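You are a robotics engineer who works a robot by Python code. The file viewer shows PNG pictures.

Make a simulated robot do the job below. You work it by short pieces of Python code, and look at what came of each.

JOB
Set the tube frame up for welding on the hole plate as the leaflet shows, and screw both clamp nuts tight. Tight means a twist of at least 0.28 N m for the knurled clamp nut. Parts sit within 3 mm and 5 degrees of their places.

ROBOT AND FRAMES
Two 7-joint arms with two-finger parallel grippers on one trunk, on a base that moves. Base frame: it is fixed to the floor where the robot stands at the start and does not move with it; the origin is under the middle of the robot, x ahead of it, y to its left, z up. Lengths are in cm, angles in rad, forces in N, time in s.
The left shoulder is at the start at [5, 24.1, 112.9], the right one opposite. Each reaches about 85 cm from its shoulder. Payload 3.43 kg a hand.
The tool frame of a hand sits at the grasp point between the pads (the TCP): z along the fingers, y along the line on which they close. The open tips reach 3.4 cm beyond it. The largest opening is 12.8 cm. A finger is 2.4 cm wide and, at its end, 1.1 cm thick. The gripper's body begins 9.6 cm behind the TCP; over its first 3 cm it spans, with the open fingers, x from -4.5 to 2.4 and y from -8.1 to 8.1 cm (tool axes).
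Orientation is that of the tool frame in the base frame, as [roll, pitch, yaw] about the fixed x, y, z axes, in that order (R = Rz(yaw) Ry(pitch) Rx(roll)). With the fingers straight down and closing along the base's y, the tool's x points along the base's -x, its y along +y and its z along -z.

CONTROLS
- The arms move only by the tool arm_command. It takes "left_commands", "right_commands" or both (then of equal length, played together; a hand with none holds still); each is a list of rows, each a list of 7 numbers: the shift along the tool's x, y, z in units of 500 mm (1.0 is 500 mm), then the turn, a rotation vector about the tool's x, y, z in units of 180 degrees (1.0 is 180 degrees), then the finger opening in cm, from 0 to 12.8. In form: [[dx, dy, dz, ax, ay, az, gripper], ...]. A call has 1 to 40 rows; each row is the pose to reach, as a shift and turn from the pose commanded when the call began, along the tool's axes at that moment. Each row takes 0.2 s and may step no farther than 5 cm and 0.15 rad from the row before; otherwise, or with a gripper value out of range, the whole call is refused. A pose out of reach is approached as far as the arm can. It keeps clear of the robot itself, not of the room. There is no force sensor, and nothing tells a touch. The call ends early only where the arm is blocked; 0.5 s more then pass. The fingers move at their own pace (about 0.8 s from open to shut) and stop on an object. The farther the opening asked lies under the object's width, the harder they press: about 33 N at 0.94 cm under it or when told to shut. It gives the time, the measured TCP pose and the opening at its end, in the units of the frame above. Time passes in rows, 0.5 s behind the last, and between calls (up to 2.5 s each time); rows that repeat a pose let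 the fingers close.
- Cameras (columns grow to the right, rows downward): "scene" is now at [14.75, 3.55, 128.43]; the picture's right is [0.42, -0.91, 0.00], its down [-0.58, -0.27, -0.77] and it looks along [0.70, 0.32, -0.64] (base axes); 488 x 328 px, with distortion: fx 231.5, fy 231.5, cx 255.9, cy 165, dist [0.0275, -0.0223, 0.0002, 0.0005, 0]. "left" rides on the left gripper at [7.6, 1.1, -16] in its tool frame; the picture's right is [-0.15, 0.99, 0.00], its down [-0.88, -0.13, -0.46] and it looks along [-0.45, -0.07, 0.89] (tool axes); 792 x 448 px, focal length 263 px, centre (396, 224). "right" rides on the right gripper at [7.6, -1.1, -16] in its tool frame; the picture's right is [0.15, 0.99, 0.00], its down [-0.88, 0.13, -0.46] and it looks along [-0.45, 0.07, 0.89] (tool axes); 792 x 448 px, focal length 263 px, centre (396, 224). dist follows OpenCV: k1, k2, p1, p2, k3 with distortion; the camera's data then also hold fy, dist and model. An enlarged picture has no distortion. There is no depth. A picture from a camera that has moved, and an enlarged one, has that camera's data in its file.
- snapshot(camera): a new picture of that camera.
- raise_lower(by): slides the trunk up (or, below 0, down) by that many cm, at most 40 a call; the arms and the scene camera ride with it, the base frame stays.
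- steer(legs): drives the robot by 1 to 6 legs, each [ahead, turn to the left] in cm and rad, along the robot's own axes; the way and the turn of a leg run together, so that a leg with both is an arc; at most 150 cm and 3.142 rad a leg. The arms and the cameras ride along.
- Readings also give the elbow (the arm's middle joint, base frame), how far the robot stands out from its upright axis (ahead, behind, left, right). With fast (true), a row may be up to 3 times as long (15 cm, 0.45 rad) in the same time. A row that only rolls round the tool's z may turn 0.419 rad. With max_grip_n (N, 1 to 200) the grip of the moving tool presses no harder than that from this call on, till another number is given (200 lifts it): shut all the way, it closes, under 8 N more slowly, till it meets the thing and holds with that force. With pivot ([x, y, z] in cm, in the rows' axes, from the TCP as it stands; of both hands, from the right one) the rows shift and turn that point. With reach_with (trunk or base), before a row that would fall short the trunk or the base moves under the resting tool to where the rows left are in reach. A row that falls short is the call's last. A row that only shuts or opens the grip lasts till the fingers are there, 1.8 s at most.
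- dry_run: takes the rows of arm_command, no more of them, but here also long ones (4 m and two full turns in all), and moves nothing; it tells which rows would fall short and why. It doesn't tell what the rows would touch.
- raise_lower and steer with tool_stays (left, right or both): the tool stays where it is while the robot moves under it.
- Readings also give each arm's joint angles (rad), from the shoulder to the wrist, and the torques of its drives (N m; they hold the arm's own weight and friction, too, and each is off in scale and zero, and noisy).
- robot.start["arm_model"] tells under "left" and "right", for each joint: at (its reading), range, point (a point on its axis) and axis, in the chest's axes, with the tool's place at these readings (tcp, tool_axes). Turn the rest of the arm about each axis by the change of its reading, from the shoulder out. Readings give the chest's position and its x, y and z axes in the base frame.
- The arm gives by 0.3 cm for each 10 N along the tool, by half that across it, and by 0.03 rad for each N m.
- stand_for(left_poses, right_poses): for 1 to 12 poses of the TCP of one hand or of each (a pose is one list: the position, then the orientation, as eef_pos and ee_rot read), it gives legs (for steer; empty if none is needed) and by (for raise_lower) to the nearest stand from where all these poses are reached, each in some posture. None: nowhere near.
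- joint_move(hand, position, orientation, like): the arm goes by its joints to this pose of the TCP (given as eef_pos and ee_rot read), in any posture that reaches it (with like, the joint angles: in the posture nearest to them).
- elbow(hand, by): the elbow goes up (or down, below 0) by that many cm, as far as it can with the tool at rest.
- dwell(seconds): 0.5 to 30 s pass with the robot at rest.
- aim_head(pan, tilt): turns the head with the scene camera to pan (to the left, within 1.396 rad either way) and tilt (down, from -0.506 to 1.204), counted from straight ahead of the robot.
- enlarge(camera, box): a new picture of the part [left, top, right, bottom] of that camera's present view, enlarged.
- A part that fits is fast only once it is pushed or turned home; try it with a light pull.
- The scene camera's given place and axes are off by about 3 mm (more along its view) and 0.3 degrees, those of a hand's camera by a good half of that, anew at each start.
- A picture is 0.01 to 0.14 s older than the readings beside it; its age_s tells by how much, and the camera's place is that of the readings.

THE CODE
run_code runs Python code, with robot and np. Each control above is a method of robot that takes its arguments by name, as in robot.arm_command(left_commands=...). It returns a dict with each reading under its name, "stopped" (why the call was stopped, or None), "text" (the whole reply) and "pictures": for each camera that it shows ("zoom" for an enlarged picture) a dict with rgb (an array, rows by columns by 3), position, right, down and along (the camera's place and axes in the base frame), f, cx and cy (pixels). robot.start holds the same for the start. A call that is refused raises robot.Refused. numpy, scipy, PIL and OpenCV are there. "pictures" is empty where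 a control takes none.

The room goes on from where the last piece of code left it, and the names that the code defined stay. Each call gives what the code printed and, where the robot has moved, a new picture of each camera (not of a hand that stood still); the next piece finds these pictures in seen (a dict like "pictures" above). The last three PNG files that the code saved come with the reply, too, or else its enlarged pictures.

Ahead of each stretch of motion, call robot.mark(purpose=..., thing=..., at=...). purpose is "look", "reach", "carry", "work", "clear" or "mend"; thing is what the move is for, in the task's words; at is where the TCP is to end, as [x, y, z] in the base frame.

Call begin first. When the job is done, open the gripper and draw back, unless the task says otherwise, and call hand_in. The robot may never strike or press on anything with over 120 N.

Request:
begin()

```text
The code runs in /workdir/runs/start0.
time: 0.0
left_eef_pos: [39.15, 40.46, 121.56]
left_ee_rot: [-3.141, 0.002, -3.141]
left_gripper_width: 12.79
left_joint angles: [-0.201, 2.363, 0.515, 1.374, 2.323, -1.873, 0.216]
left_joint torques: [8.91, 7.67, 3.35, -3.62, 0.04, -0.02, 0.0]
left_elbow: [11.29, 45.33, 134.83]
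right_eef_pos: [30.12, 4.88, 124.68]
right_ee_rot: [-3.14, 0.001, 3.14]
right_gripper_width: 12.78
right_joint angles: [2.311, -0.017, -1.26, 1.234, -0.895, 2.011, -1.613]
right_joint torques: [9.71, 3.71, 4.17, -2.71, 0.05, -0.08, 0.01]
right_elbow: [27.46, -21.61, 134.17]
trunk travel left (down, up): [-30.0, 10.1]
robot x, y, heading: [0.1, -0.11, 0.004]
stands out: [43.6, 28.0, 52.2, 29.6]
chest position: [-0.06, 0.04, 113.0]
chest axes: [[1.0, 0.0, 0.0], [0.0, 1.0, 0.0], [0.0, 0.0, 1.0]]
head pan, tilt: [0.429, 0.691]
at 0 s; pictures: scene, right, left
```

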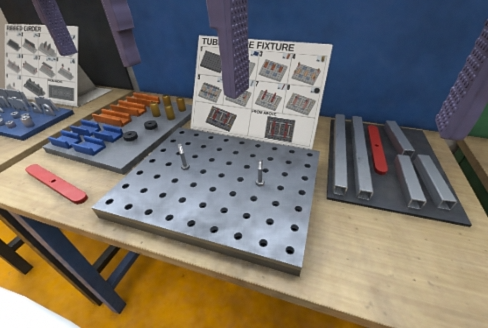

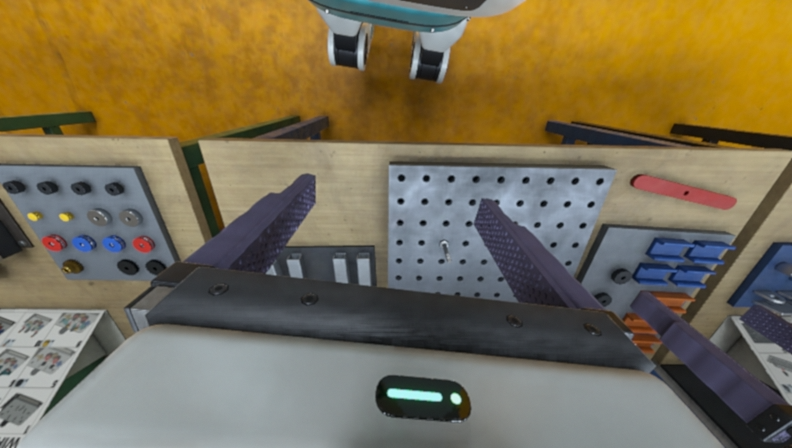

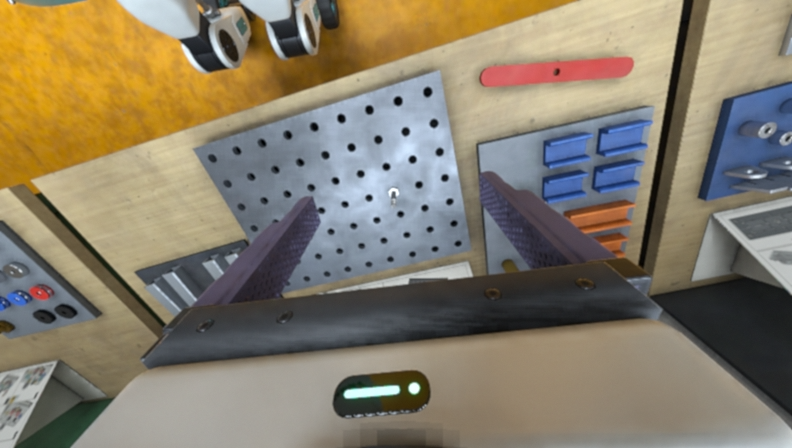

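```python
from PIL import Image
import cv2
def save(p,name,s=1):
    im=Image.fromarray(np.asarray(p['rgb']).astype(np.uint8))
    if s!=1: im=im.resize((int(im.width*s),int(im.height*s)),Image.LANCZOS)
    im.save(name)
print(robot.start.keys())
print(robot.start['arm_model'])
for k,p in robot.start['pictures'].items():
    print(k,{a:b for a,b in p.items() if a!='rgb'}, p['rgb'].shape)
z=robot.enlarge(camera='scene',box=[185,30,335,150])
print(z['text'])
p=z['pictures']['zoom']; print({a:b for a,b in p.items() if a!='rgb'}, p['rgb'].shape)
save(p,'leaf.png')
```

```text
dict_keys(['stopped', 'text', 'time', 'left_eef_pos', 'left_ee_rot', 'left_gripper_width', 'left_joint angles', 'left_joint torques', 'left_elbow', 'right_eef_pos', 'right_ee_rot', 'right_gripper_width', 'right_joint angles', 'right_joint torques', 'right_elbow', 'trunk travel left (down, up)', 'robot x, y, heading', 'stands out', 'chest position', 'chest axes', 'head pan, tilt', 'pictures', 'arm_model'])
{'left': {'at': [-0.20089, 2.3637, 0.51487, 1.37288, 2.32321, -1.87309, 0.21677], 'range': [[-1.15192, 2.96706], [-0.40143, 2.56563], [-2.56563, 2.56563], [0.03491, 2.51327], [-2.86234, 2.86234], [-2.00713, 2.00713], [-3.00197, 3.00197]], 'point': [[5.0, 17.68, 0.0], [5.0, 24.12, 0.0], [6.32, 30.64, 6.49], [11.25, 45.17, 21.97], [20.11, 44.71, 26.15], [39.12, 40.5, 32.25], [39.12, 40.5, 26.75]], 'axis': [[0.0, -1.0, 0.0], [0.9799, 0.0, -0.1995], [-0.1421, -0.7018, -0.6981], [0.3607, 0.62, -0.6968], [-0.9317, 0.206, -0.2991], [-0.2159, -0.9764, 0.0001], [-0.0014, 0.0004, 1.0]], 'slides': [False, False, False, False, False, False, False], 'tcp': [39.15, 40.49, 8.65], 'tool_axes': [[-1.0, 0.0008, -0.0014], [0.0008, 1.0, -0.0004], [0.0014, -0.0004, -1.0]]}, 'right': {'at': [2.31151, -0.01693, -1.2603, 1.23447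, -0.895, 2.00992, -1.61234], 'range': [[-1.15192, 2.96706], [-0.40143, 2.56563], [-2.56563, 2.56563], [0.03491, 2.51327], [-2.86234, 2.86234], [-2.00713, 2.00713], [-3.00197, 3.00197]], 'point': [[5.0, -17.67, 0.0], [5.0, -24.11, 0.0], [11.86, -23.96, 6.28], [27.44, -21.69, 21.35], [29.33, -13.6, 26.56], [30.1, 4.85, 35.24], [30.1, 4.85, 29.74]], 'axis': [[0.0, -1.0, 0.0], [0.6748, 0.0, -0.738], [0.7379, 0.017, 0.6748], [-0.6387, -0.3055, 0.7062], [0.0376, 0.9043, 0.4253], [-0.9991, 0.0415, 0.0001], [-0.0001, 0.0001, -1.0]], 'slides': [False, False, False, False, False, False, False], 'tcp': [30.1, 4.85, 11.64], 'tool_axes': [[-1.0, -0.0001, 0.0001], [-0.0001, 1.0, 0.0001], [-0.0001, 0.0001, -1.0]]}}
scene {'position': array([ 14.75,   3.55, 128.43]), 'right': array([ 0.416 , -0.9094,  0.    ]), 'down': array([-0.5795, -0.2651, -0.7707]), 'along': array([ 0.7008,  0.3206, -0.6372]), 'f': 231.5, 'cx': 255.9, 'cy': 165.0, 'fy': 231.5, 'dist': array([ 0.0275, -0.0223,  0.0002,  0.0005,  0.    ]), 'model': 'radial', 'age_s': 0.111} (328, 488, 3)
right {'position': array([ 22.4 ,   3.82, 140.44]), 'right': array([-1.474e-01,  9.891e-01,  8.000e-04]), 'down': array([0.8806, 0.1309, 0.4556]), 'along': array([ 0.4504,  0.0678, -0.8903]), 'f': 262.6, 'cx': 396.0, 'cy': 224.0, 'age_s': 0.087} (448, 792, 3)
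left {'position': array([ 31.59,  41.75, 137.32]), 'right': array([ 0.1472,  0.9891, -0.0011]), 'down': array([ 0.88  , -0.1304,  0.4567]), 'along': array([ 0.4516, -0.0682, -0.8896]), 'f': 262.6, 'cx': 396.0, 'cy': 224.0, 'age_s': 0.104} (448, 792, 3)
2.75 times; it has an f, cx and cy of its own
{'position': array([ 14.75,   3.55, 128.43]), 'right': array([ 0.416 , -0.9094,  0.    ]), 'down': array([-0.5795, -0.2651, -0.7707]), 'along': array([ 0.7008,  0.3206, -0.6372]), 'f': 636.1, 'cx': 232.9, 'cy': 368.6, 'age_s': 0.111} (327, 488, 3)
at 0 s; pictures: leaf.png
```

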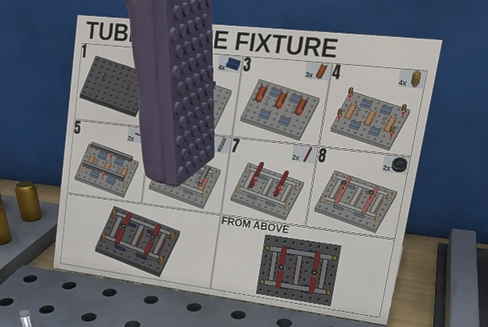

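```python
def zoom(cam,box,name=None,s=2):
    z=robot.enlarge(camera=cam,box=box)
    p=z['pictures']['zoom']
    if name: save(p,name,s)
    return p
zoom('scene',[255,52,335,106],'a.png',2.5)
zoom('scene',[250,105,316,149],'b.png',2.5)
zoom('scene',[190,80,270,134],'c.png',2.5)
```

```text
at 0 s; pictures: a.png, b.png, c.png
```

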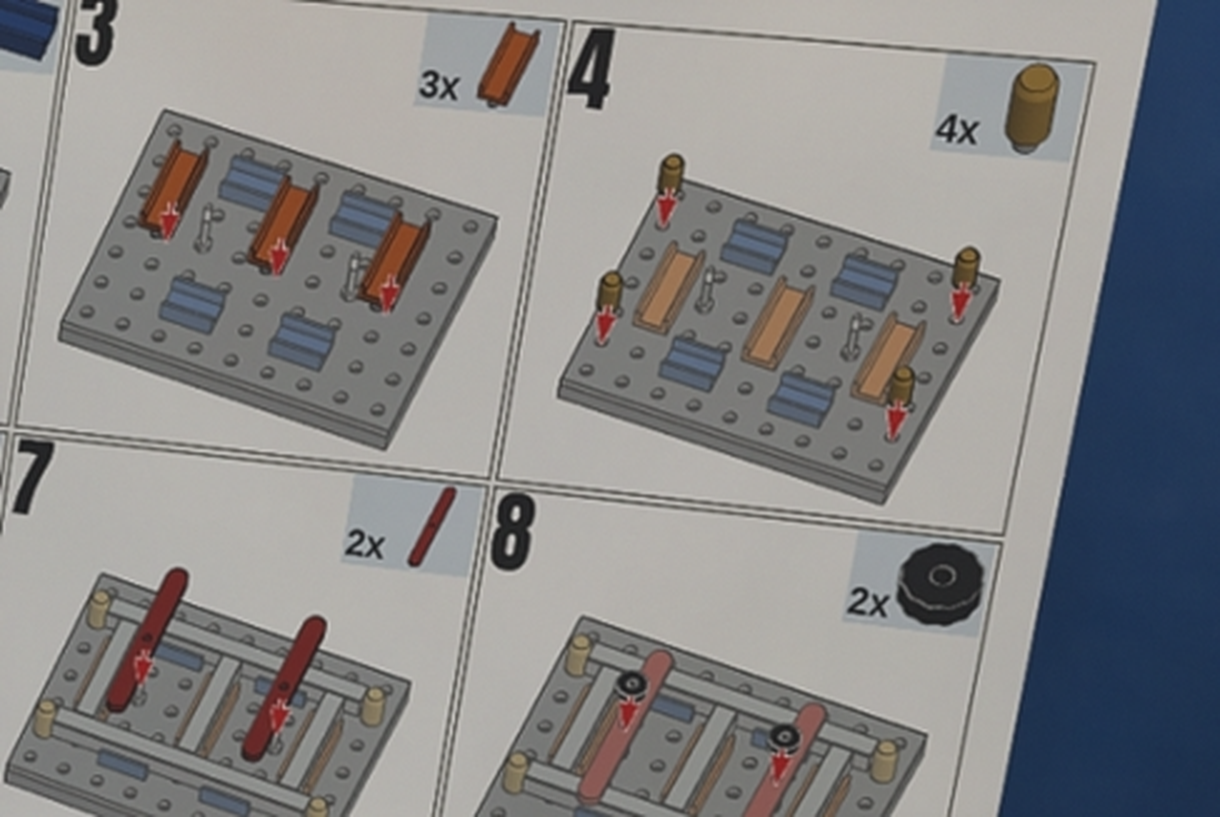

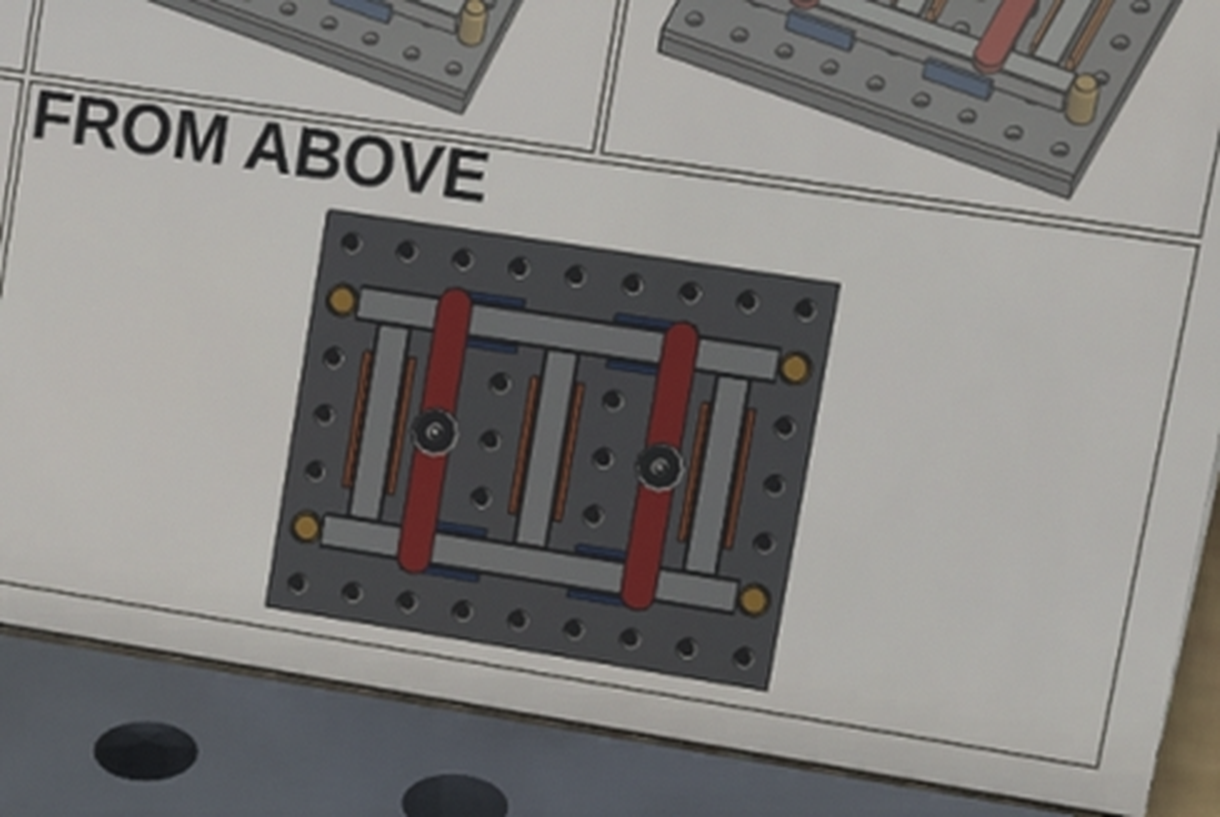

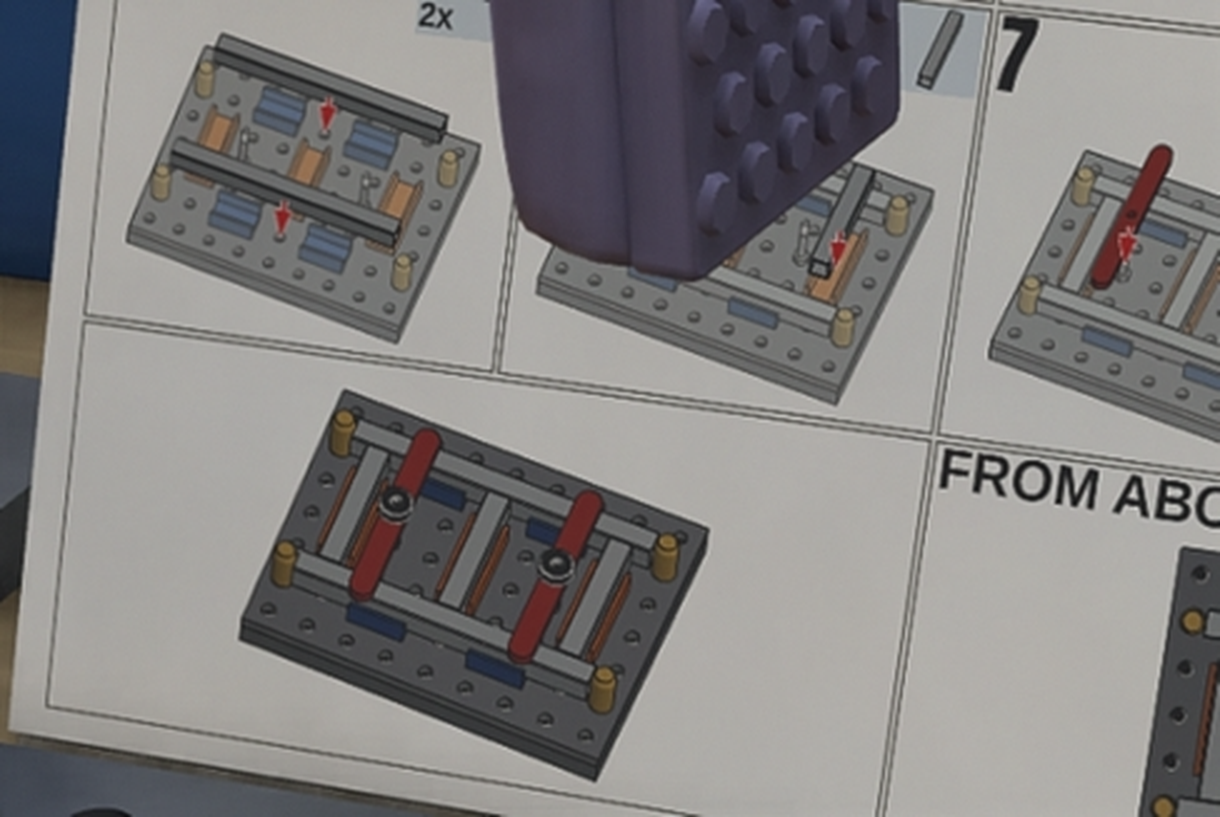

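```python
zoom('scene',[35,80,195,187],'a.png',2.5)
zoom('scene',[315,105,485,235],'b.png',2.5)
zoom('scene',[85,115,325,285],'c.png',2.5)
```

```text
at 0 s; pictures: a.png, b.png, c.png
```

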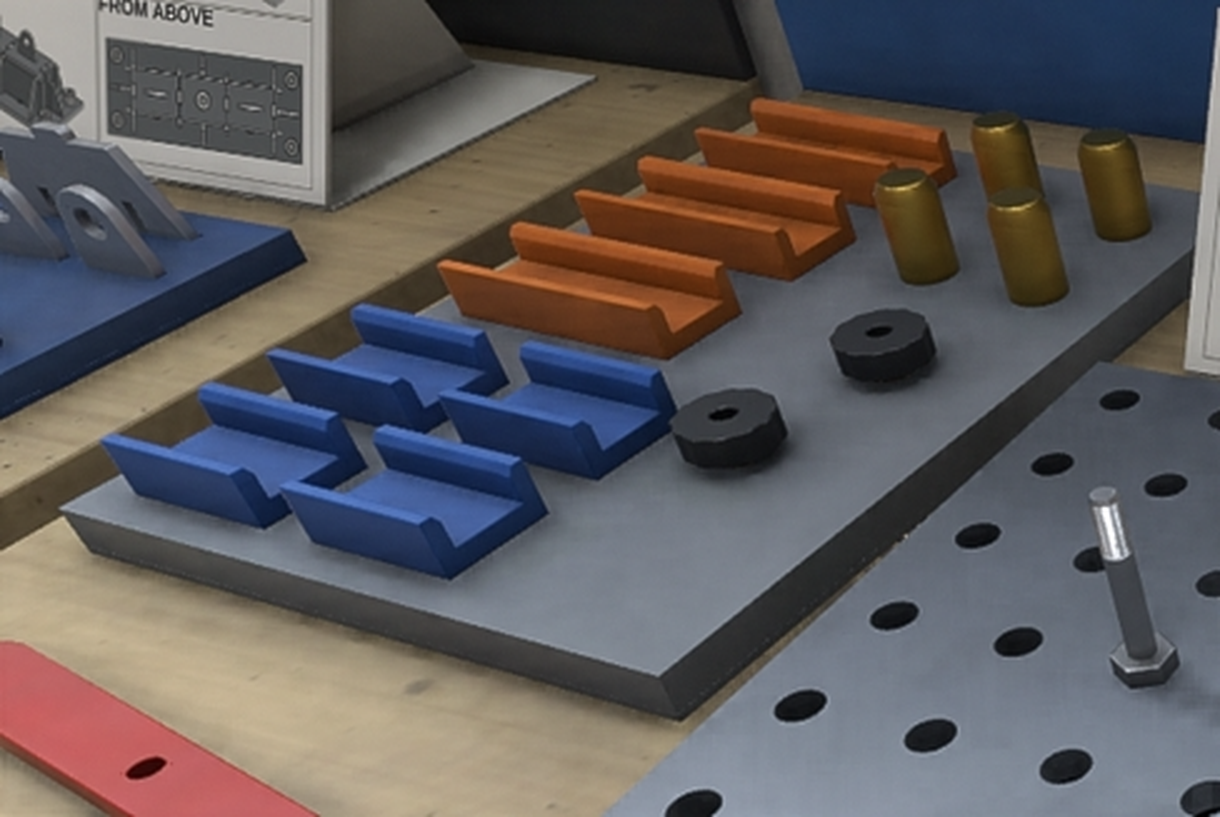

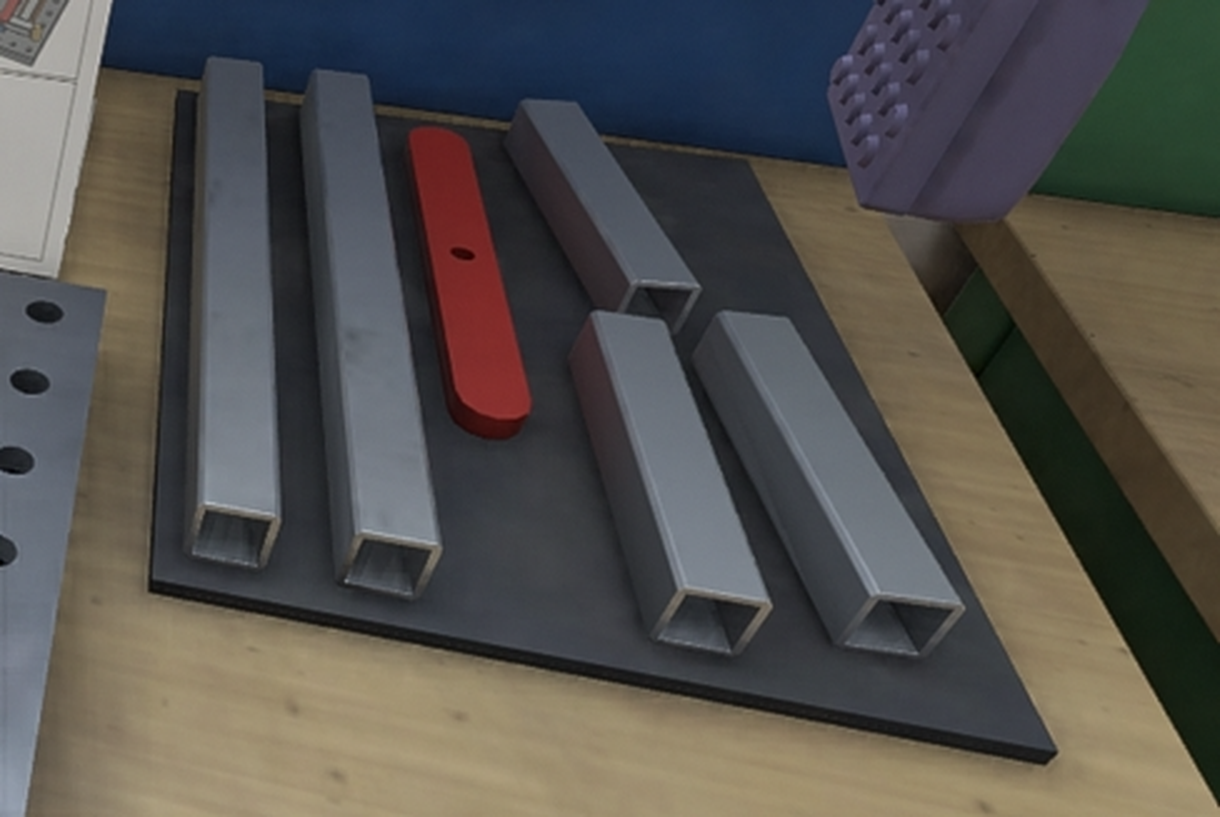

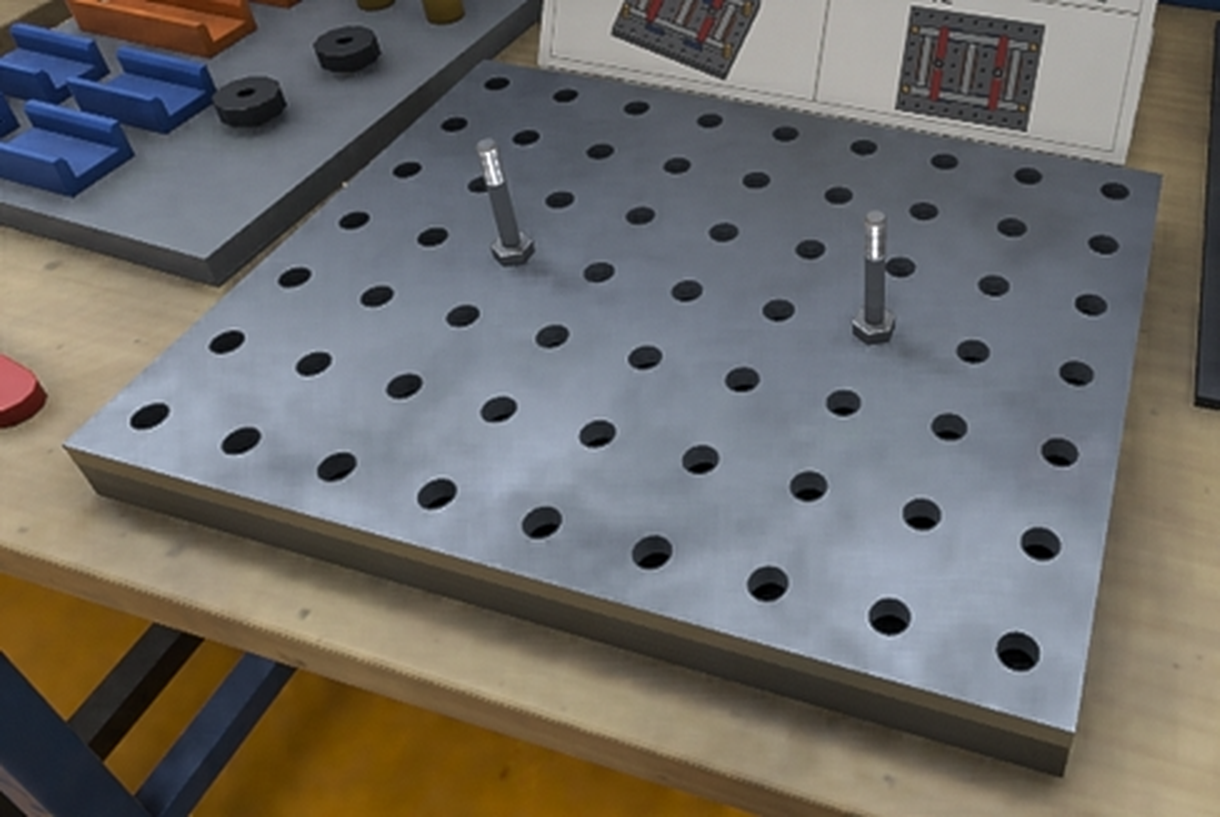

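```python
Z={}
Z['l_plate']=zoom('left',[180,60,500,300],'a.png',1.5)
Z['r_plate']=zoom('right',[370,150,640,310],'b.png',1.5)
Z['l_tray']=zoom('left',[460,40,700,290],'c.png',1.5)
for k in Z: print(k,Z[k]['rgb'].shape,Z[k]['f'])
```

```text
l_plate (448, 792, 3) 490.3
r_plate (448, 792, 3) 735.4
l_tray (448, 792, 3) 470.6
at 0 s; pictures: a.png, b.png, c.png
```

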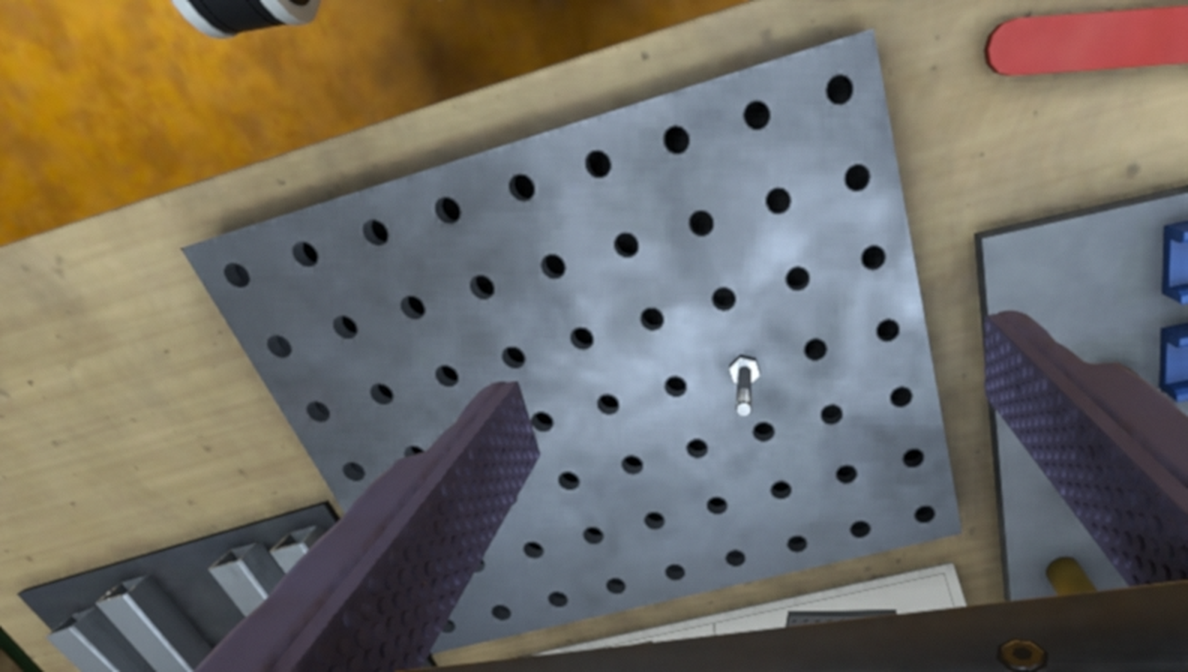

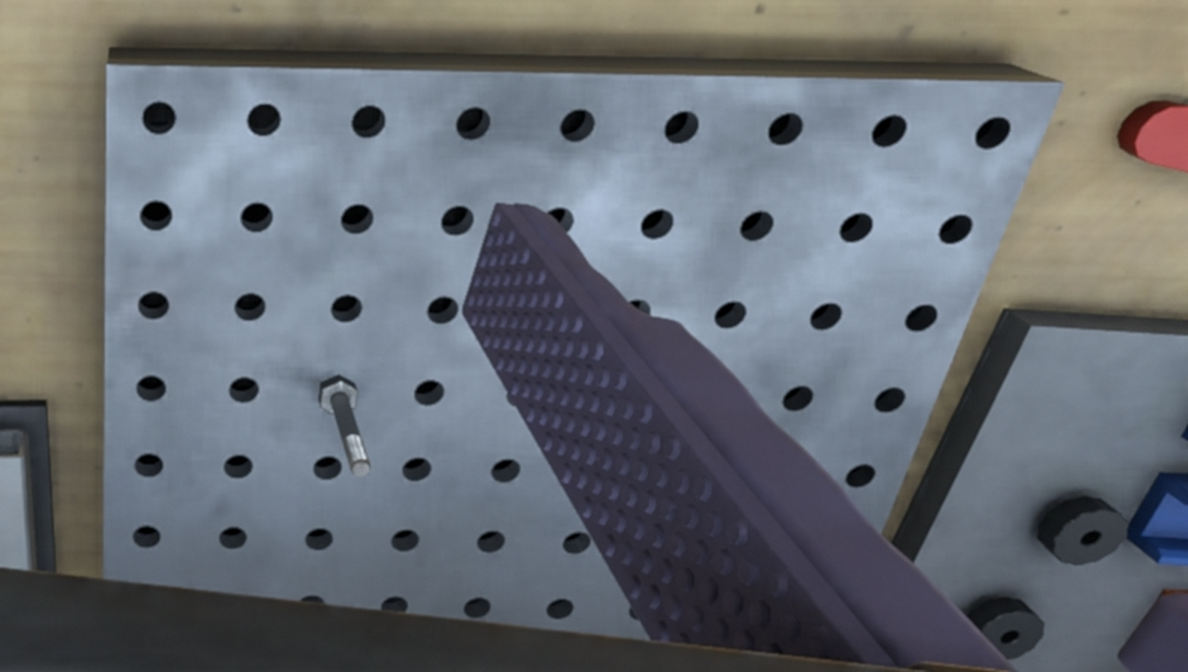

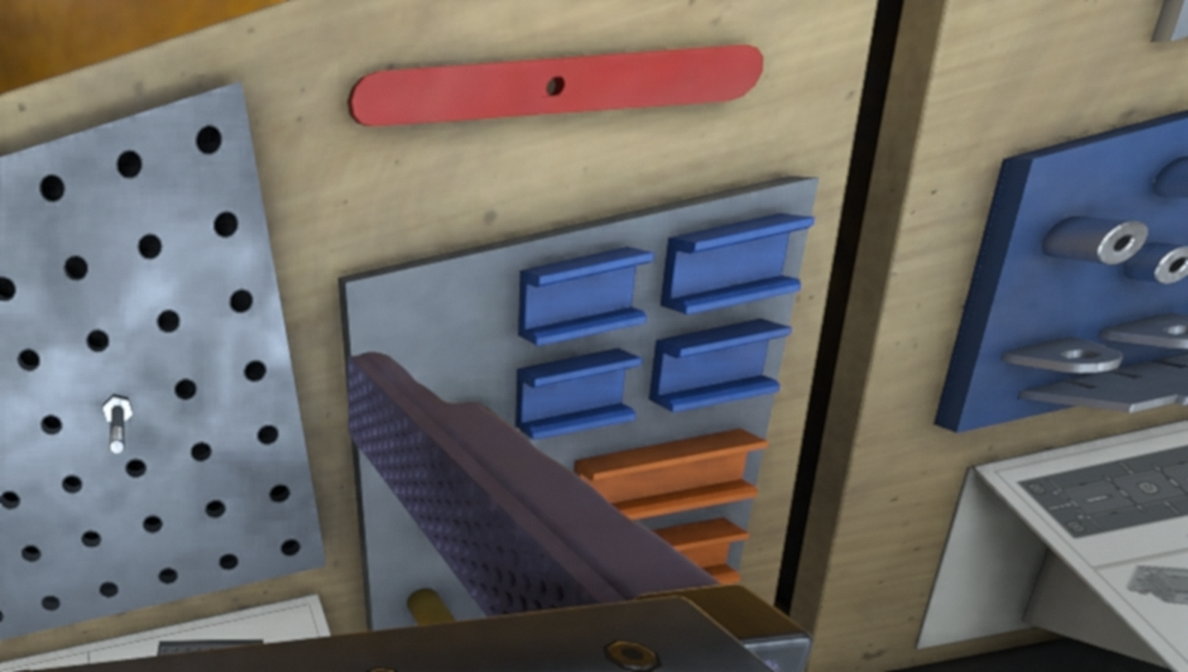

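```python
from scipy.optimize import least_squares
from scipy.spatial.transform import Rotation as Rot
def Rcam(p): return np.array([p['right'],p['down'],p['along']],float)
def proj(p,P):
    P=np.atleast_2d(np.array(P,float)); c=(P-p['position'])@Rcam(p).T
    x=c[:,0]/c[:,2]; y=c[:,1]/c[:,2]
    if 'dist' in p and p['dist'] is not None:
        k1,k2,p1,p2,k3=p['dist']; r2=x*x+y*y; g=1+k1*r2+k2*r2*r2+k3*r2**3
        x,y=x*g+2*p1*x*y+p2*(r2+2*x*x), y*g+p1*(r2+2*y*y)+2*p2*x*y
    return np.c_[x*p['f']+p['cx'],y*p.get('fy',p['f'])+p['cy']]
def ray(p,uv):
    x=(uv[0]-p['cx'])/p['f']; y=(uv[1]-p['cy'])/p.get('fy',p['f'])
    if 'dist' in p and p['dist'] is not None:
        xy=cv2.undistortPoints(np.array([[[x,y]]],float),np.eye(3),np.array(p['dist'],float))[0,0]; x,y=xy
    d=np.array([x,y,1.])@Rcam(p); return d/np.linalg.norm(d)
def onz(p,uv,z):
    d=ray(p,uv); return p['position']+d*(z-p['position'][2])/d[2]
def tri(obs):
    A=np.zeros((3,3)); b=np.zeros(3)
    for p,uv in obs:
        d=ray(p,uv); M=np.eye(3)-np.outer(d,d); A+=M; b+=M@p['position']
    X=np.linalg.solve(A,b)
    return X,[float(np.linalg.norm(np.cross(X-p['position'],ray(p,uv)))) for p,uv in obs]
Z['s_plate']=zoom('scene',[85,115,325,285])
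def U(uv,s): return (np.array(uv,float)+.5)/s-.5
# hole (i,j): i away from robot, j left
cor={(-3,4):dict(s=(149,416),l=(839,89),r=(992,132)),
(-3,-4):dict(s=(1018,651),l=(236,274),r=(159,117)),
(-2,4):dict(s=(226,341),l=(857,177),r=(956,228)),
(0,-4):dict(s=(1076,373),l=(353,471),r=(151,387)),
(3,4):dict(s=(496,83),l=(924,514)),
(0,4):dict(s=(353,220),l=(888,330),r=(889,399))}
for k,v in cor.items():
    obs=[(Z[c+'_plate'],U(uv,2.5 if c=='s' else 1.5)) for c,uv in v.items()]
    print(k,*[np.round(a,2) for a in tri(obs)])
```

```text
(-3, 4) [32.57 46.67 89.92] [0.19 0.13 0.15]
(-3, -4) [37.65  7.32 89.96] [0.13 0.11 0.12]
(-2, 4) [37.46 47.29 90.01] [0.18 0.13 0.16]
(0, -4) [52.3   9.24 90.09] [0.15 0.07 0.16]
(3, 4) [61.66 50.27 90.45] [0.12 0.12]
(0, 4) [47.27 48.54 90.03] [0.21 0.12 0.18]
at 0 s; pictures: 012_zoom.png
```

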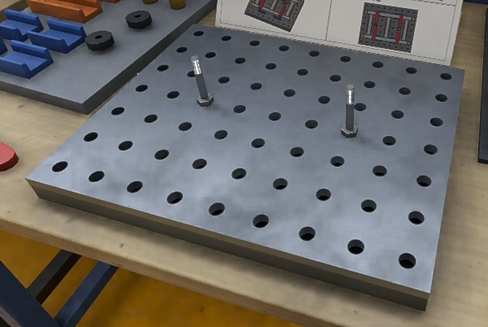

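```python
from scipy import ndimage as ndi
def Rz(a): return np.array([[np.cos(a),-np.sin(a),0],[np.sin(a),np.cos(a),0],[0,0,1]])
PL=np.array([49.85,28.9,89.8,0.1285])
def P2B(p,pl=None):
    pl=PL if pl is None else pl
    return np.array(p,float)@Rz(pl[3]).T+pl[:3]
def B2P(p,pl=None):
    pl=PL if pl is None else pl
    return (np.array(p,float)-pl[:3])@Rz(pl[3])
def rect(p,x0,x1,y0,y1,z=0,res=0.05,pl=None):
    # top view in plate frame: rows = X decreasing (away at top), cols = Y decreasing (left at left)
    xs=np.arange(x1,x0-1e-6,-res); ys=np.arange(y1,y0-1e-6,-res)
    X,Y=np.meshgrid(xs,ys,indexing='ij')
    uv=proj(p,P2B(np.c_[X.ravel(),Y.ravel(),np.full(X.size,z)],pl)).astype(np.float32)
    return cv2.remap(np.asarray(p['rgb']).astype(np.uint8),uv[:,0].reshape(X.shape),uv[:,1].reshape(X.shape),cv2.INTER_CUBIC)
def findhole(p,X,Y,z=0,r0=0.8,search=0.7,pl=None):
    uv=proj(p,P2B([X,Y,z],pl))[0]; H,W=p['rgb'].shape[:2]
    if (P2B([X,Y,z],pl)-p['position'])@p['along']<3: return None
    if not(5<uv[0]<W-5 and 5<uv[1]<H-5): return None
    res=0.04; h=1.8
    im=rect(p,X-h,X+h,Y-h,Y+h,z,res,pl).astype(float); g=im.mean(2)
    n=g.shape[0]; yy,xx=np.mgrid[:n,:n]; c=(n-1)/2
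    g=ndi.gaussian_filter(g,1.0)
    ang=np.linspace(0,2*np.pi,48,endpoint=False)
    best=None
    # coarse
    k=np.zeros((n,n)); rr=np.hypot(yy-c,xx-c)*res
    a=(rr<r0-0.1); b=(rr>r0+0.1)&(rr<r0+0.4); k=b/b.sum()-a/a.sum()
    s=cv2.filter2D(g,-1,k[8:-8,8:-8]); s[rr>search]=-1e9
    iy,ix=np.unravel_index(s.argmax(),s.shape); cy_,cx_=float(iy),float(ix); r=r0/res
    for it in range(2):
        rs=np.arange(r-0.3/res,r+0.3/res,0.25)
        pts=[]
        for t in ang:
            pr=ndi.map_coordinates(g,[cy_+rs*np.sin(t),cx_+rs*np.cos(t)],order=1,mode='nearest')
            d=np.gradient(pr); m=d.argmax()
            if 0<m<len(rs)-1 and pr[-4:].mean()-pr[:4].mean()>12:
                w=np.clip(d-0.6*d[m],0,None); rm=(w*rs).sum()/w.sum()
                pts.append([cy_+rm*np.sin(t),cx_+rm*np.cos(t)])
        if len(pts)<42: return None
        pts=np.array(pts)
        f=least_squares(lambda q:np.hypot(pts[:,0]-q[0],pts[:,1]-q[1])-q[2],[cy_,cx_,r],loss='soft_l1',f_scale=0.7)
        cy_,cx_,r=f.x; e=np.sqrt(np.mean(f.fun**2))*res
    if e>0.07 or abs(r*res-r0)>0.12: return None
    Xh=X+h-cy_*res; Yh=Y+h-cx_*res
    return proj(p,P2B([Xh,Yh,z],pl))[0],(Xh-X,Yh-Y,r*res,e)
def holes(p,skip=(),**k):
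    out=[]
    for i in range(-3,4):
        for j in range(-4,5):
            if (i==0 and abs(j)==2) or (i,j) in skip: continue
            r=findhole(p,5*i,5*j,**k)
            if r is not None: out.append((i,j,r[0],r[1]))
    return out
H={c:holes(Z[c+'_plate']) for c in 'slr'}
for c in H:
    a=np.array([h[3] for h in H[c]]); print(c,len(a),a.mean(0).round(3),a.std(0).round(3))
```

```text
s 60 [0.266 0.272 0.793 0.012] [0.062 0.049 0.007 0.004]
l 54 [ 0.097 -0.093  0.748  0.009] [0.093 0.106 0.011 0.003]
r 43 [ 0.098 -0.07   0.77   0.009] [0.051 0.081 0.005 0.002]
at 0 s; pictures: none, as the robot has not moved
```

```python
MOUNT={c:np.zeros(6) for c in ('scene','left','right')}
def fix(p,cam,m=None,ex=None):
    m=MOUNT[cam] if m is None else m
    if ex is not None: m=m+ex
    R=Rcam(p); 
    u,_,vt=np.linalg.svd(R); R=u@vt
    q=dict(p); q['position']=np.array(p['position'])+m[:3]@R
    R2=Rot.from_rotvec(m[3:]).as_matrix().T@R
    q['right'],q['down'],q['along']=R2; q['raw']=p; q['cam']=cam
    return q
OBS=[]  # (cam, rawpic, platepts, uv, group)
def addobs(cam,p,hs,grp):
    OBS.append((cam,{k:v for k,v in p.items() if k!='rgb'},np.array([[5*h[0],5*h[1],0] for h in hs],float),np.array([h[2] for h in hs]),grp))
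for c,n in zip('slr',('scene','left','right')): addobs(n,Z[c+'_plate'],H[c],n+'0')
def bundle(verbose=True,sp=0.04,sr=0.0012):
    global PL,EX
    cams=['scene','left','right']; grps=sorted(set(o[4] for o in OBS))
    def f(x):
        r=[]; pl=x[:4]
        for cam,p,P,uv,g in OBS:
            m=x[4+6*cams.index(cam):][:6]; ex=x[22+6*grps.index(g):][:6]
            q=fix(p,cam,m,ex); r.append(((proj(q,P2B(P,pl))-uv)/0.4).ravel())
        for k,cam in enumerate(cams):
            s=np.array([.25,.25,.4,.004,.004,.004])*(1 if cam=='scene' else .55)
            r.append(x[4+6*k:][:6]/s)
        r.append((x[22:].reshape(-1,6)/np.array([sp]*3+[sr]*3)).ravel())
        return np.concatenate(r)
    x0=np.r_[PL,*[MOUNT[c] for c in cams],np.zeros(6*len(grps))]
    s=least_squares(f,x0,x_scale=np.r_[1,1,1,.01,np.tile([1,1,1,.01,.01,.01],3+len(grps))])
    PL=s.x[:4].copy()
    for k,c in enumerate(cams): MOUNT[c]=s.x[4+6*k:][:6].copy()
    EX={g:s.x[22+6*k:][:6] for k,g in enumerate(grps)}
    if verbose:
        cov=np.linalg.inv(s.jac.T@s.jac); sd=np.sqrt(np.diag(cov))
        print('PL',PL.round(4),'sd',sd[:4].round(4),'rms',np.sqrt(np.mean(s.fun**2)).round(2))
        for k,c in enumerate(cams): print(c,MOUNT[c].round(4),'sd',sd[4+6*k:][:6].round(3))
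        for g in grps: print('  ',g,EX[g].round(3))
bundle()
S=fix(zoom('scene',[20,80,200,215]),'scene')
L=fix(Z['l_tray'],'left')
a=rect(S,-25,30,20,55,z=0,res=0.06); b=rect(L,-25,30,20,55,z=0,res=0.06)
Image.fromarray(np.hstack([a,b])).save('a.png')
```

```text
PL [50.1345 28.9364 89.5385  0.1275] sd [0.1146 0.1071 0.1363 0.0016] rms 0.17
scene [ 5.790e-02  2.496e-01  4.560e-02 -2.000e-04  3.600e-03  3.400e-03] sd [0.116 0.121 0.146 0.001 0.002 0.002]
left [ 0.0798  0.0174 -0.1249 -0.0004  0.0019 -0.0016] sd [0.101 0.105 0.147 0.001 0.001 0.002]
right [-0.0494  0.0231  0.0003  0.0002  0.0002  0.0012] sd [0.101 0.103 0.147 0.001 0.001 0.002]
   left0 [ 0.007  0.001 -0.004 -0.     0.001 -0.   ]
   right0 [-0.004  0.002  0.     0.     0.     0.   ]
   scene0 [ 0.001  0.006  0.    -0.     0.     0.   ]
at 0 s; pictures: a.png
```

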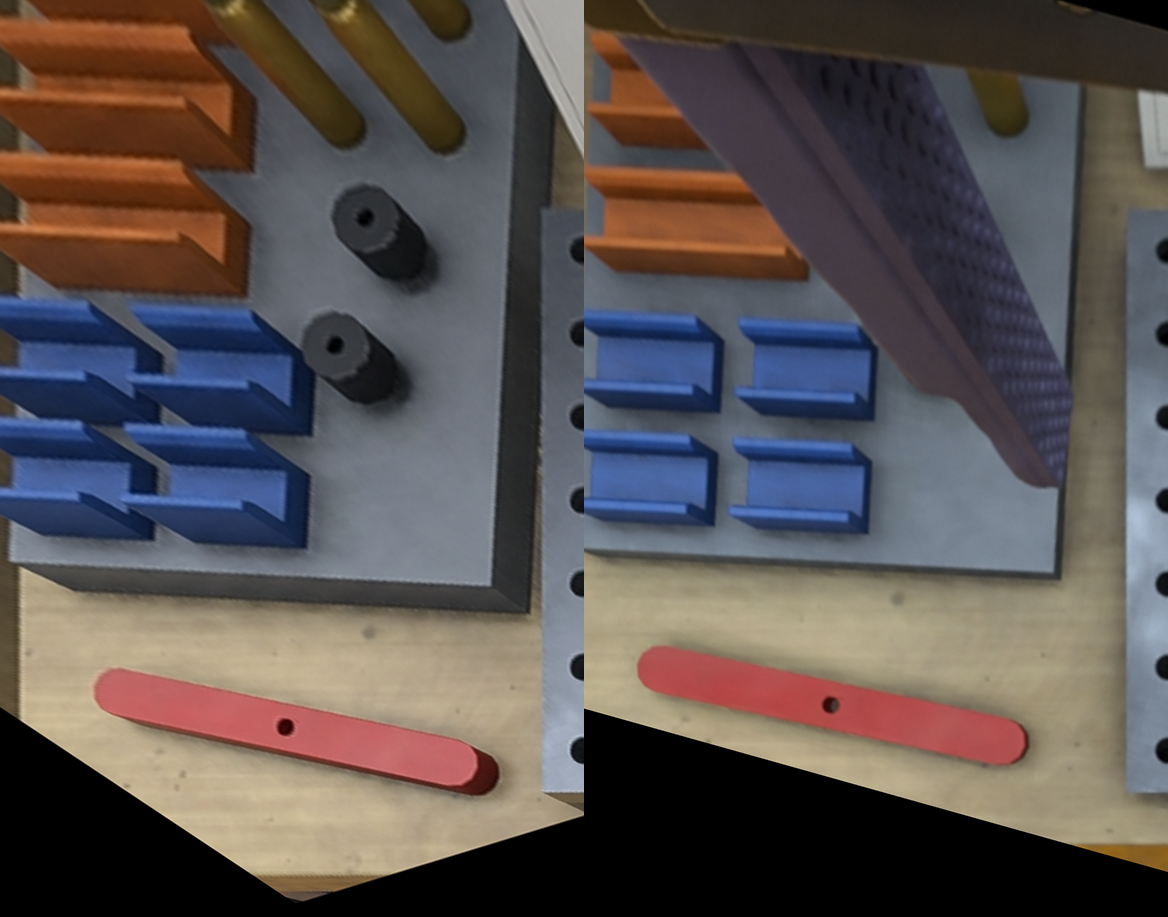

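```python
def zf(cam,box):
    return fix(zoom(cam,box),cam)
def zat(cam,P,halfw,base=None):
    # enlarged picture round base point P, half width in px of the plain picture
    p=CUR[cam]; uv=proj(p,P)[0]; H_,W_=p['rgb'].shape[:2]; hh=halfw*H_/W_
    x0=min(max(uv[0]-halfw,0),W_-2*halfw); y0=min(max(uv[1]-hh,0),H_-2*hh)
    return zf(cam,[int(round(x0)),int(round(y0)),int(round(x0+2*halfw)),int(round(y0+2*hh))])
CUR=dict(robot.start['pictures'])
Z['s_b']=zf('scene',[38,115,122,171]); save(Z['s_b'],'a.png',2.5)
Z['l_b']=zf('left',[525,115,665,205]); save(Z['l_b'],'b.png',1.5)
Z['r_b']=zf('right',[580,215,750,330]); save(Z['r_b'],'c.png',1.5)
```

```text
at 0 s; pictures: a.png, b.png, c.png
```

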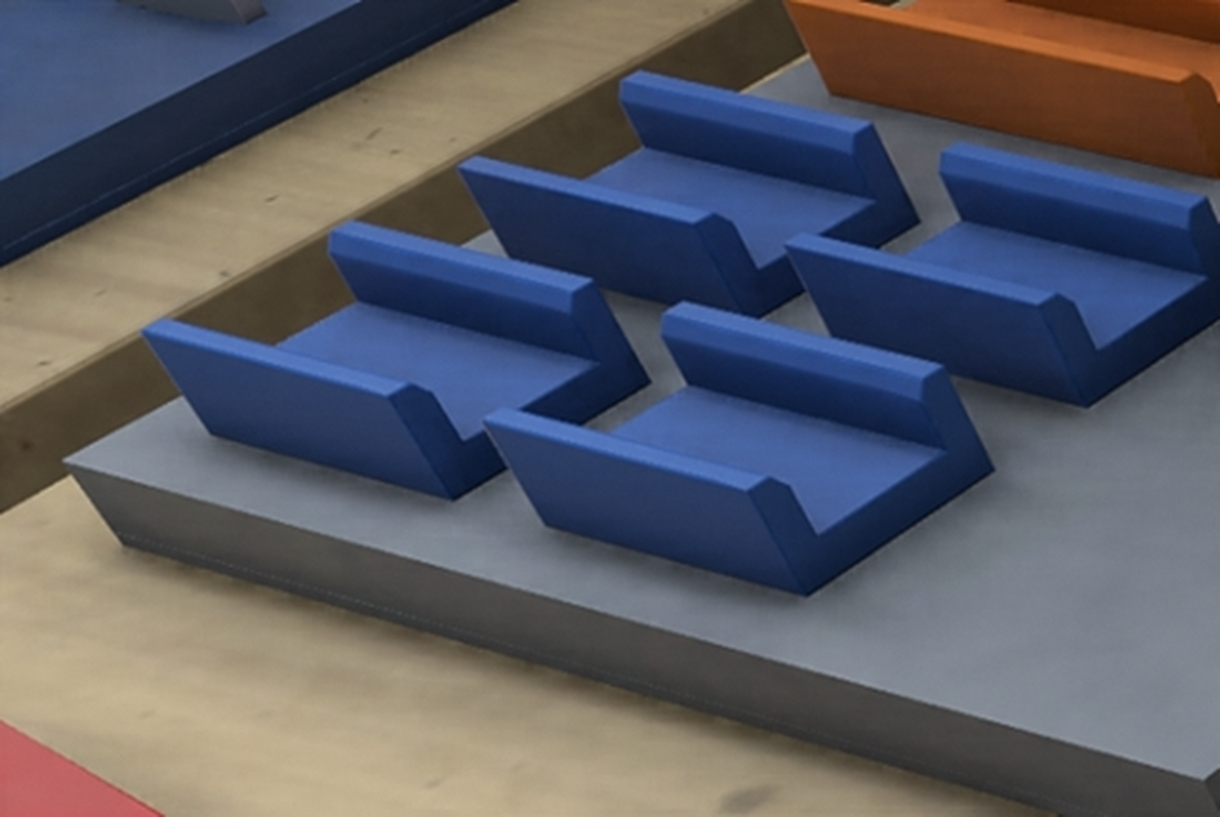

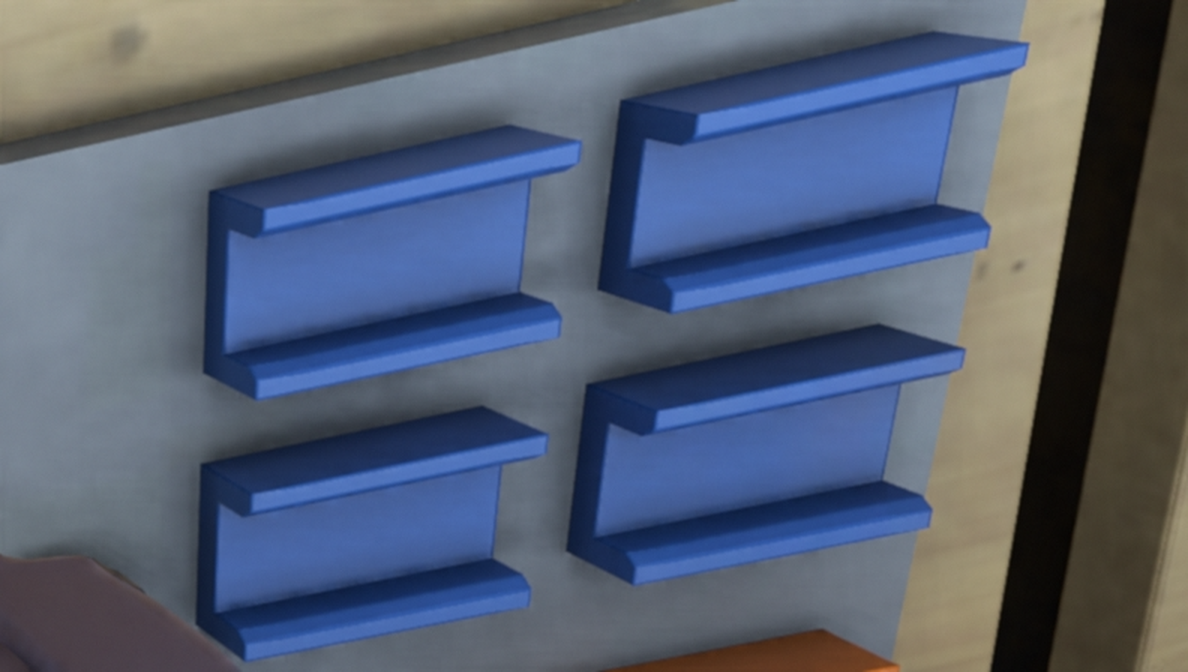

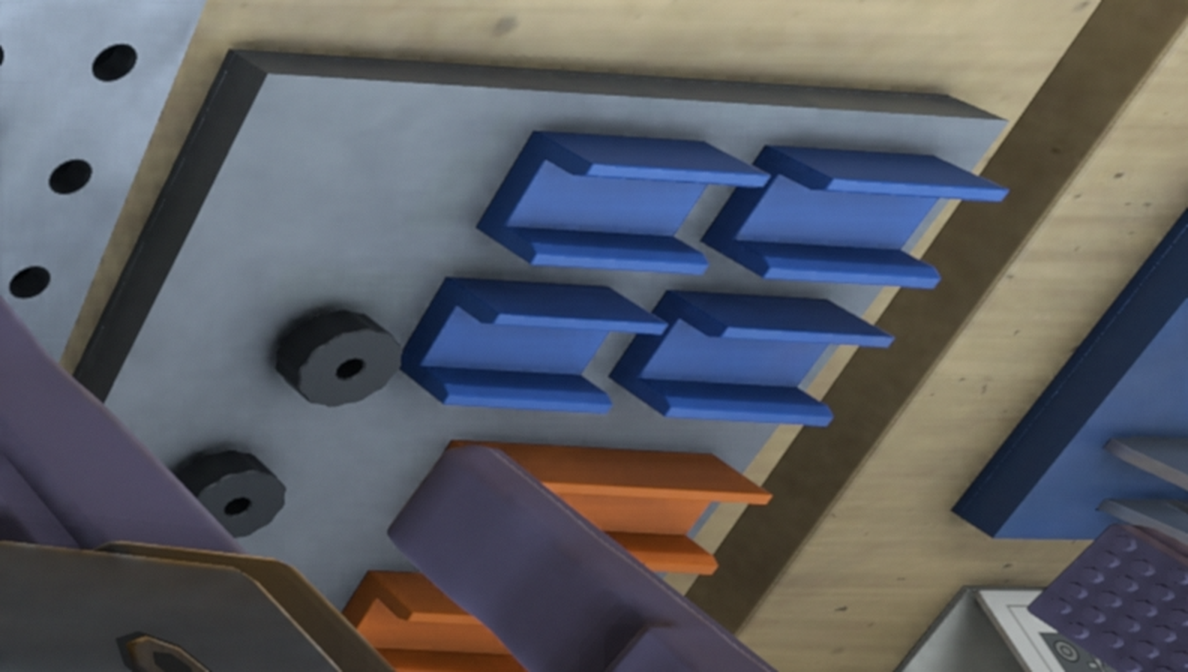

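```python
def T(**kw):
    obs=[(Z[k],U(uv,2.5 if k[0]=='s' else 1.5)) for k,uv in kw.items()]
    X,e=tri(obs); return B2P(X).round(2),np.round(e,2)
D={'B1':dict(nrb=[(806,596),(210,191),(534,131)],nrt=[(748,491),(265,208),(591,164)],nlt=[(485,421),(581,141),(770,175)],nlb=[(547,525),(511,125),(705,141)],frb=[(995,469),(204,372),(478,227)],frt=[(943,364),(257,399),(531,264)],flt=[(682,301),(560,335),(703,273)],fl_nr=[(820,533),(229,231)],fl_fr=[(945,451),(224,355)],fl_fl=[(688,386),(521,292)]),
'B2':dict(nrb=[(454,499),(621,101),(766,146)],nrt=[(391,396),(698,115),(832,178)],nlt=[(143,331),(1028,44),(1009,189)],frb=[(650,382),(599,288),(703,240)],frt=[(592,279),(671,313),(764,278)],flt=[(348,221),(987,246),(934,287)]),
'B3':dict(nrb=[(1088,406),(202,464),(447,278)],nrt=[(1039,305),(253,494),(498,313)],nlt=[(786,245),(547,434),(668,323)],frt=[(1207,195),(246,660),(444,404)],flt=[(956,143),(528,605),(607,412)]),
'B4':dict(nrb=[(755,317),(587,384),(668,290)],nrt=[(697,224),(659,411),(728,326)],nlt=[(459,167),(964,349),(893,337)],frb=[(919,221),(568,549),(611,377)],frt=[(871,122),(634,585),(666,416)],flt=[(636,70),(929,526),(827,424)])}
for b,d in D.items():
    for n,v in d.items(): print(b,n,*T(**dict(zip(['s_b','l_b','r_b'],v))))
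print('tray corner top',*T(s_b=(1207,777),r_b=(268,73)),'left',*T(s_b=(64,461),r_b=(1005,121)),'bottom',*T(s_b=(126,545),r_b=(947,95)))
Z['s_o']=zf('scene',[86,85,166,139]); save(Z['s_o'],'a.png',2.5)
Z['s_p']=zf('scene',[115,88,195,142]); save(Z['s_p'],'b.png',2.5)
Z['l_o']=zf('left',[490,190,670,290]); save(Z['l_o'],'c.png',1.5)
```

```text
B1 nrb [-1.59 38.71 -1.42] [0.03 0.03 0.03]
B1 nrt [-1.59 38.72  1.08] [0.01 0.01 0.01]
B1 nlt [-1.21 45.69  1.09] [0.05 0.03 0.07]
B1 nlb [-1.21 45.71 -1.45] [0.04 0.04 0.06]
B1 frb [ 2.92 38.44 -1.36] [0.05 0.04 0.07]
B1 frt [ 2.95 38.45  1.17] [0.02 0.01 0.03]
B1 flt [ 3.27 45.41  1.18] [0.02 0.03 0.05]
B1 fl_nr [-0.78 38.67 -0.48] [0.01 0.01]
B1 fl_fr [ 2.27 38.52 -0.5 ] [0.04 0.04]
B1 fl_fl [ 2.65 45.56 -0.55] [0.03 0.03]
B2 nrb [-1.09 48.18 -1.39] [0.03 0.04 0.05]
B2 nrt [-1.09 48.21  1.08] [0.02 0.03 0.05]
B2 nlt [-0.74 55.18  1.1 ] [0.03 0.06 0.08]
B2 frb [ 3.39 47.94 -1.37] [0.04 0.05 0.08]
B2 frt [ 3.43 47.93  1.18] [0.03 0.04 0.04]
B2 flt [ 3.76 54.92  1.16] [0.04 0.06 0.05]
B3 nrb [ 5.42 38.35 -1.39] [0.04 0.02 0.05]
B3 nrt [ 5.41 38.37  1.08] [0.   0.03 0.03]
B3 nlt [ 5.74 45.29  1.13] [0.05 0.05 0.08]
B3 frt [ 9.92 38.08  1.19] [0.03 0.   0.03]
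B3 flt [10.24 45.04  1.17] [0.05 0.07 0.05]
B4 nrb [ 5.84 47.67 -1.25] [0.1  0.03 0.08]
B4 nrt [ 5.91 47.91  1.05] [0.05 0.03 0.07]
B4 nlt [ 6.26 54.79  1.1 ] [0.03 0.04 0.05]
B4 frb [10.37 47.58 -1.34] [0.05 0.03 0.07]
B4 frt [10.41 47.58  1.18] [0.03 0.05 0.06]
B4 flt [10.71 54.51  1.21] [0.03 0.07 0.04]
tray corner top [-4.04 27.03 -1.21] [0.04 0.04] left [-2.31 57.29 -1.54] [0.02 0.02] bottom [-2.22 57.53 -3.82] [0.04 0.04]
at 0 s; pictures: a.png, b.png, c.png
```

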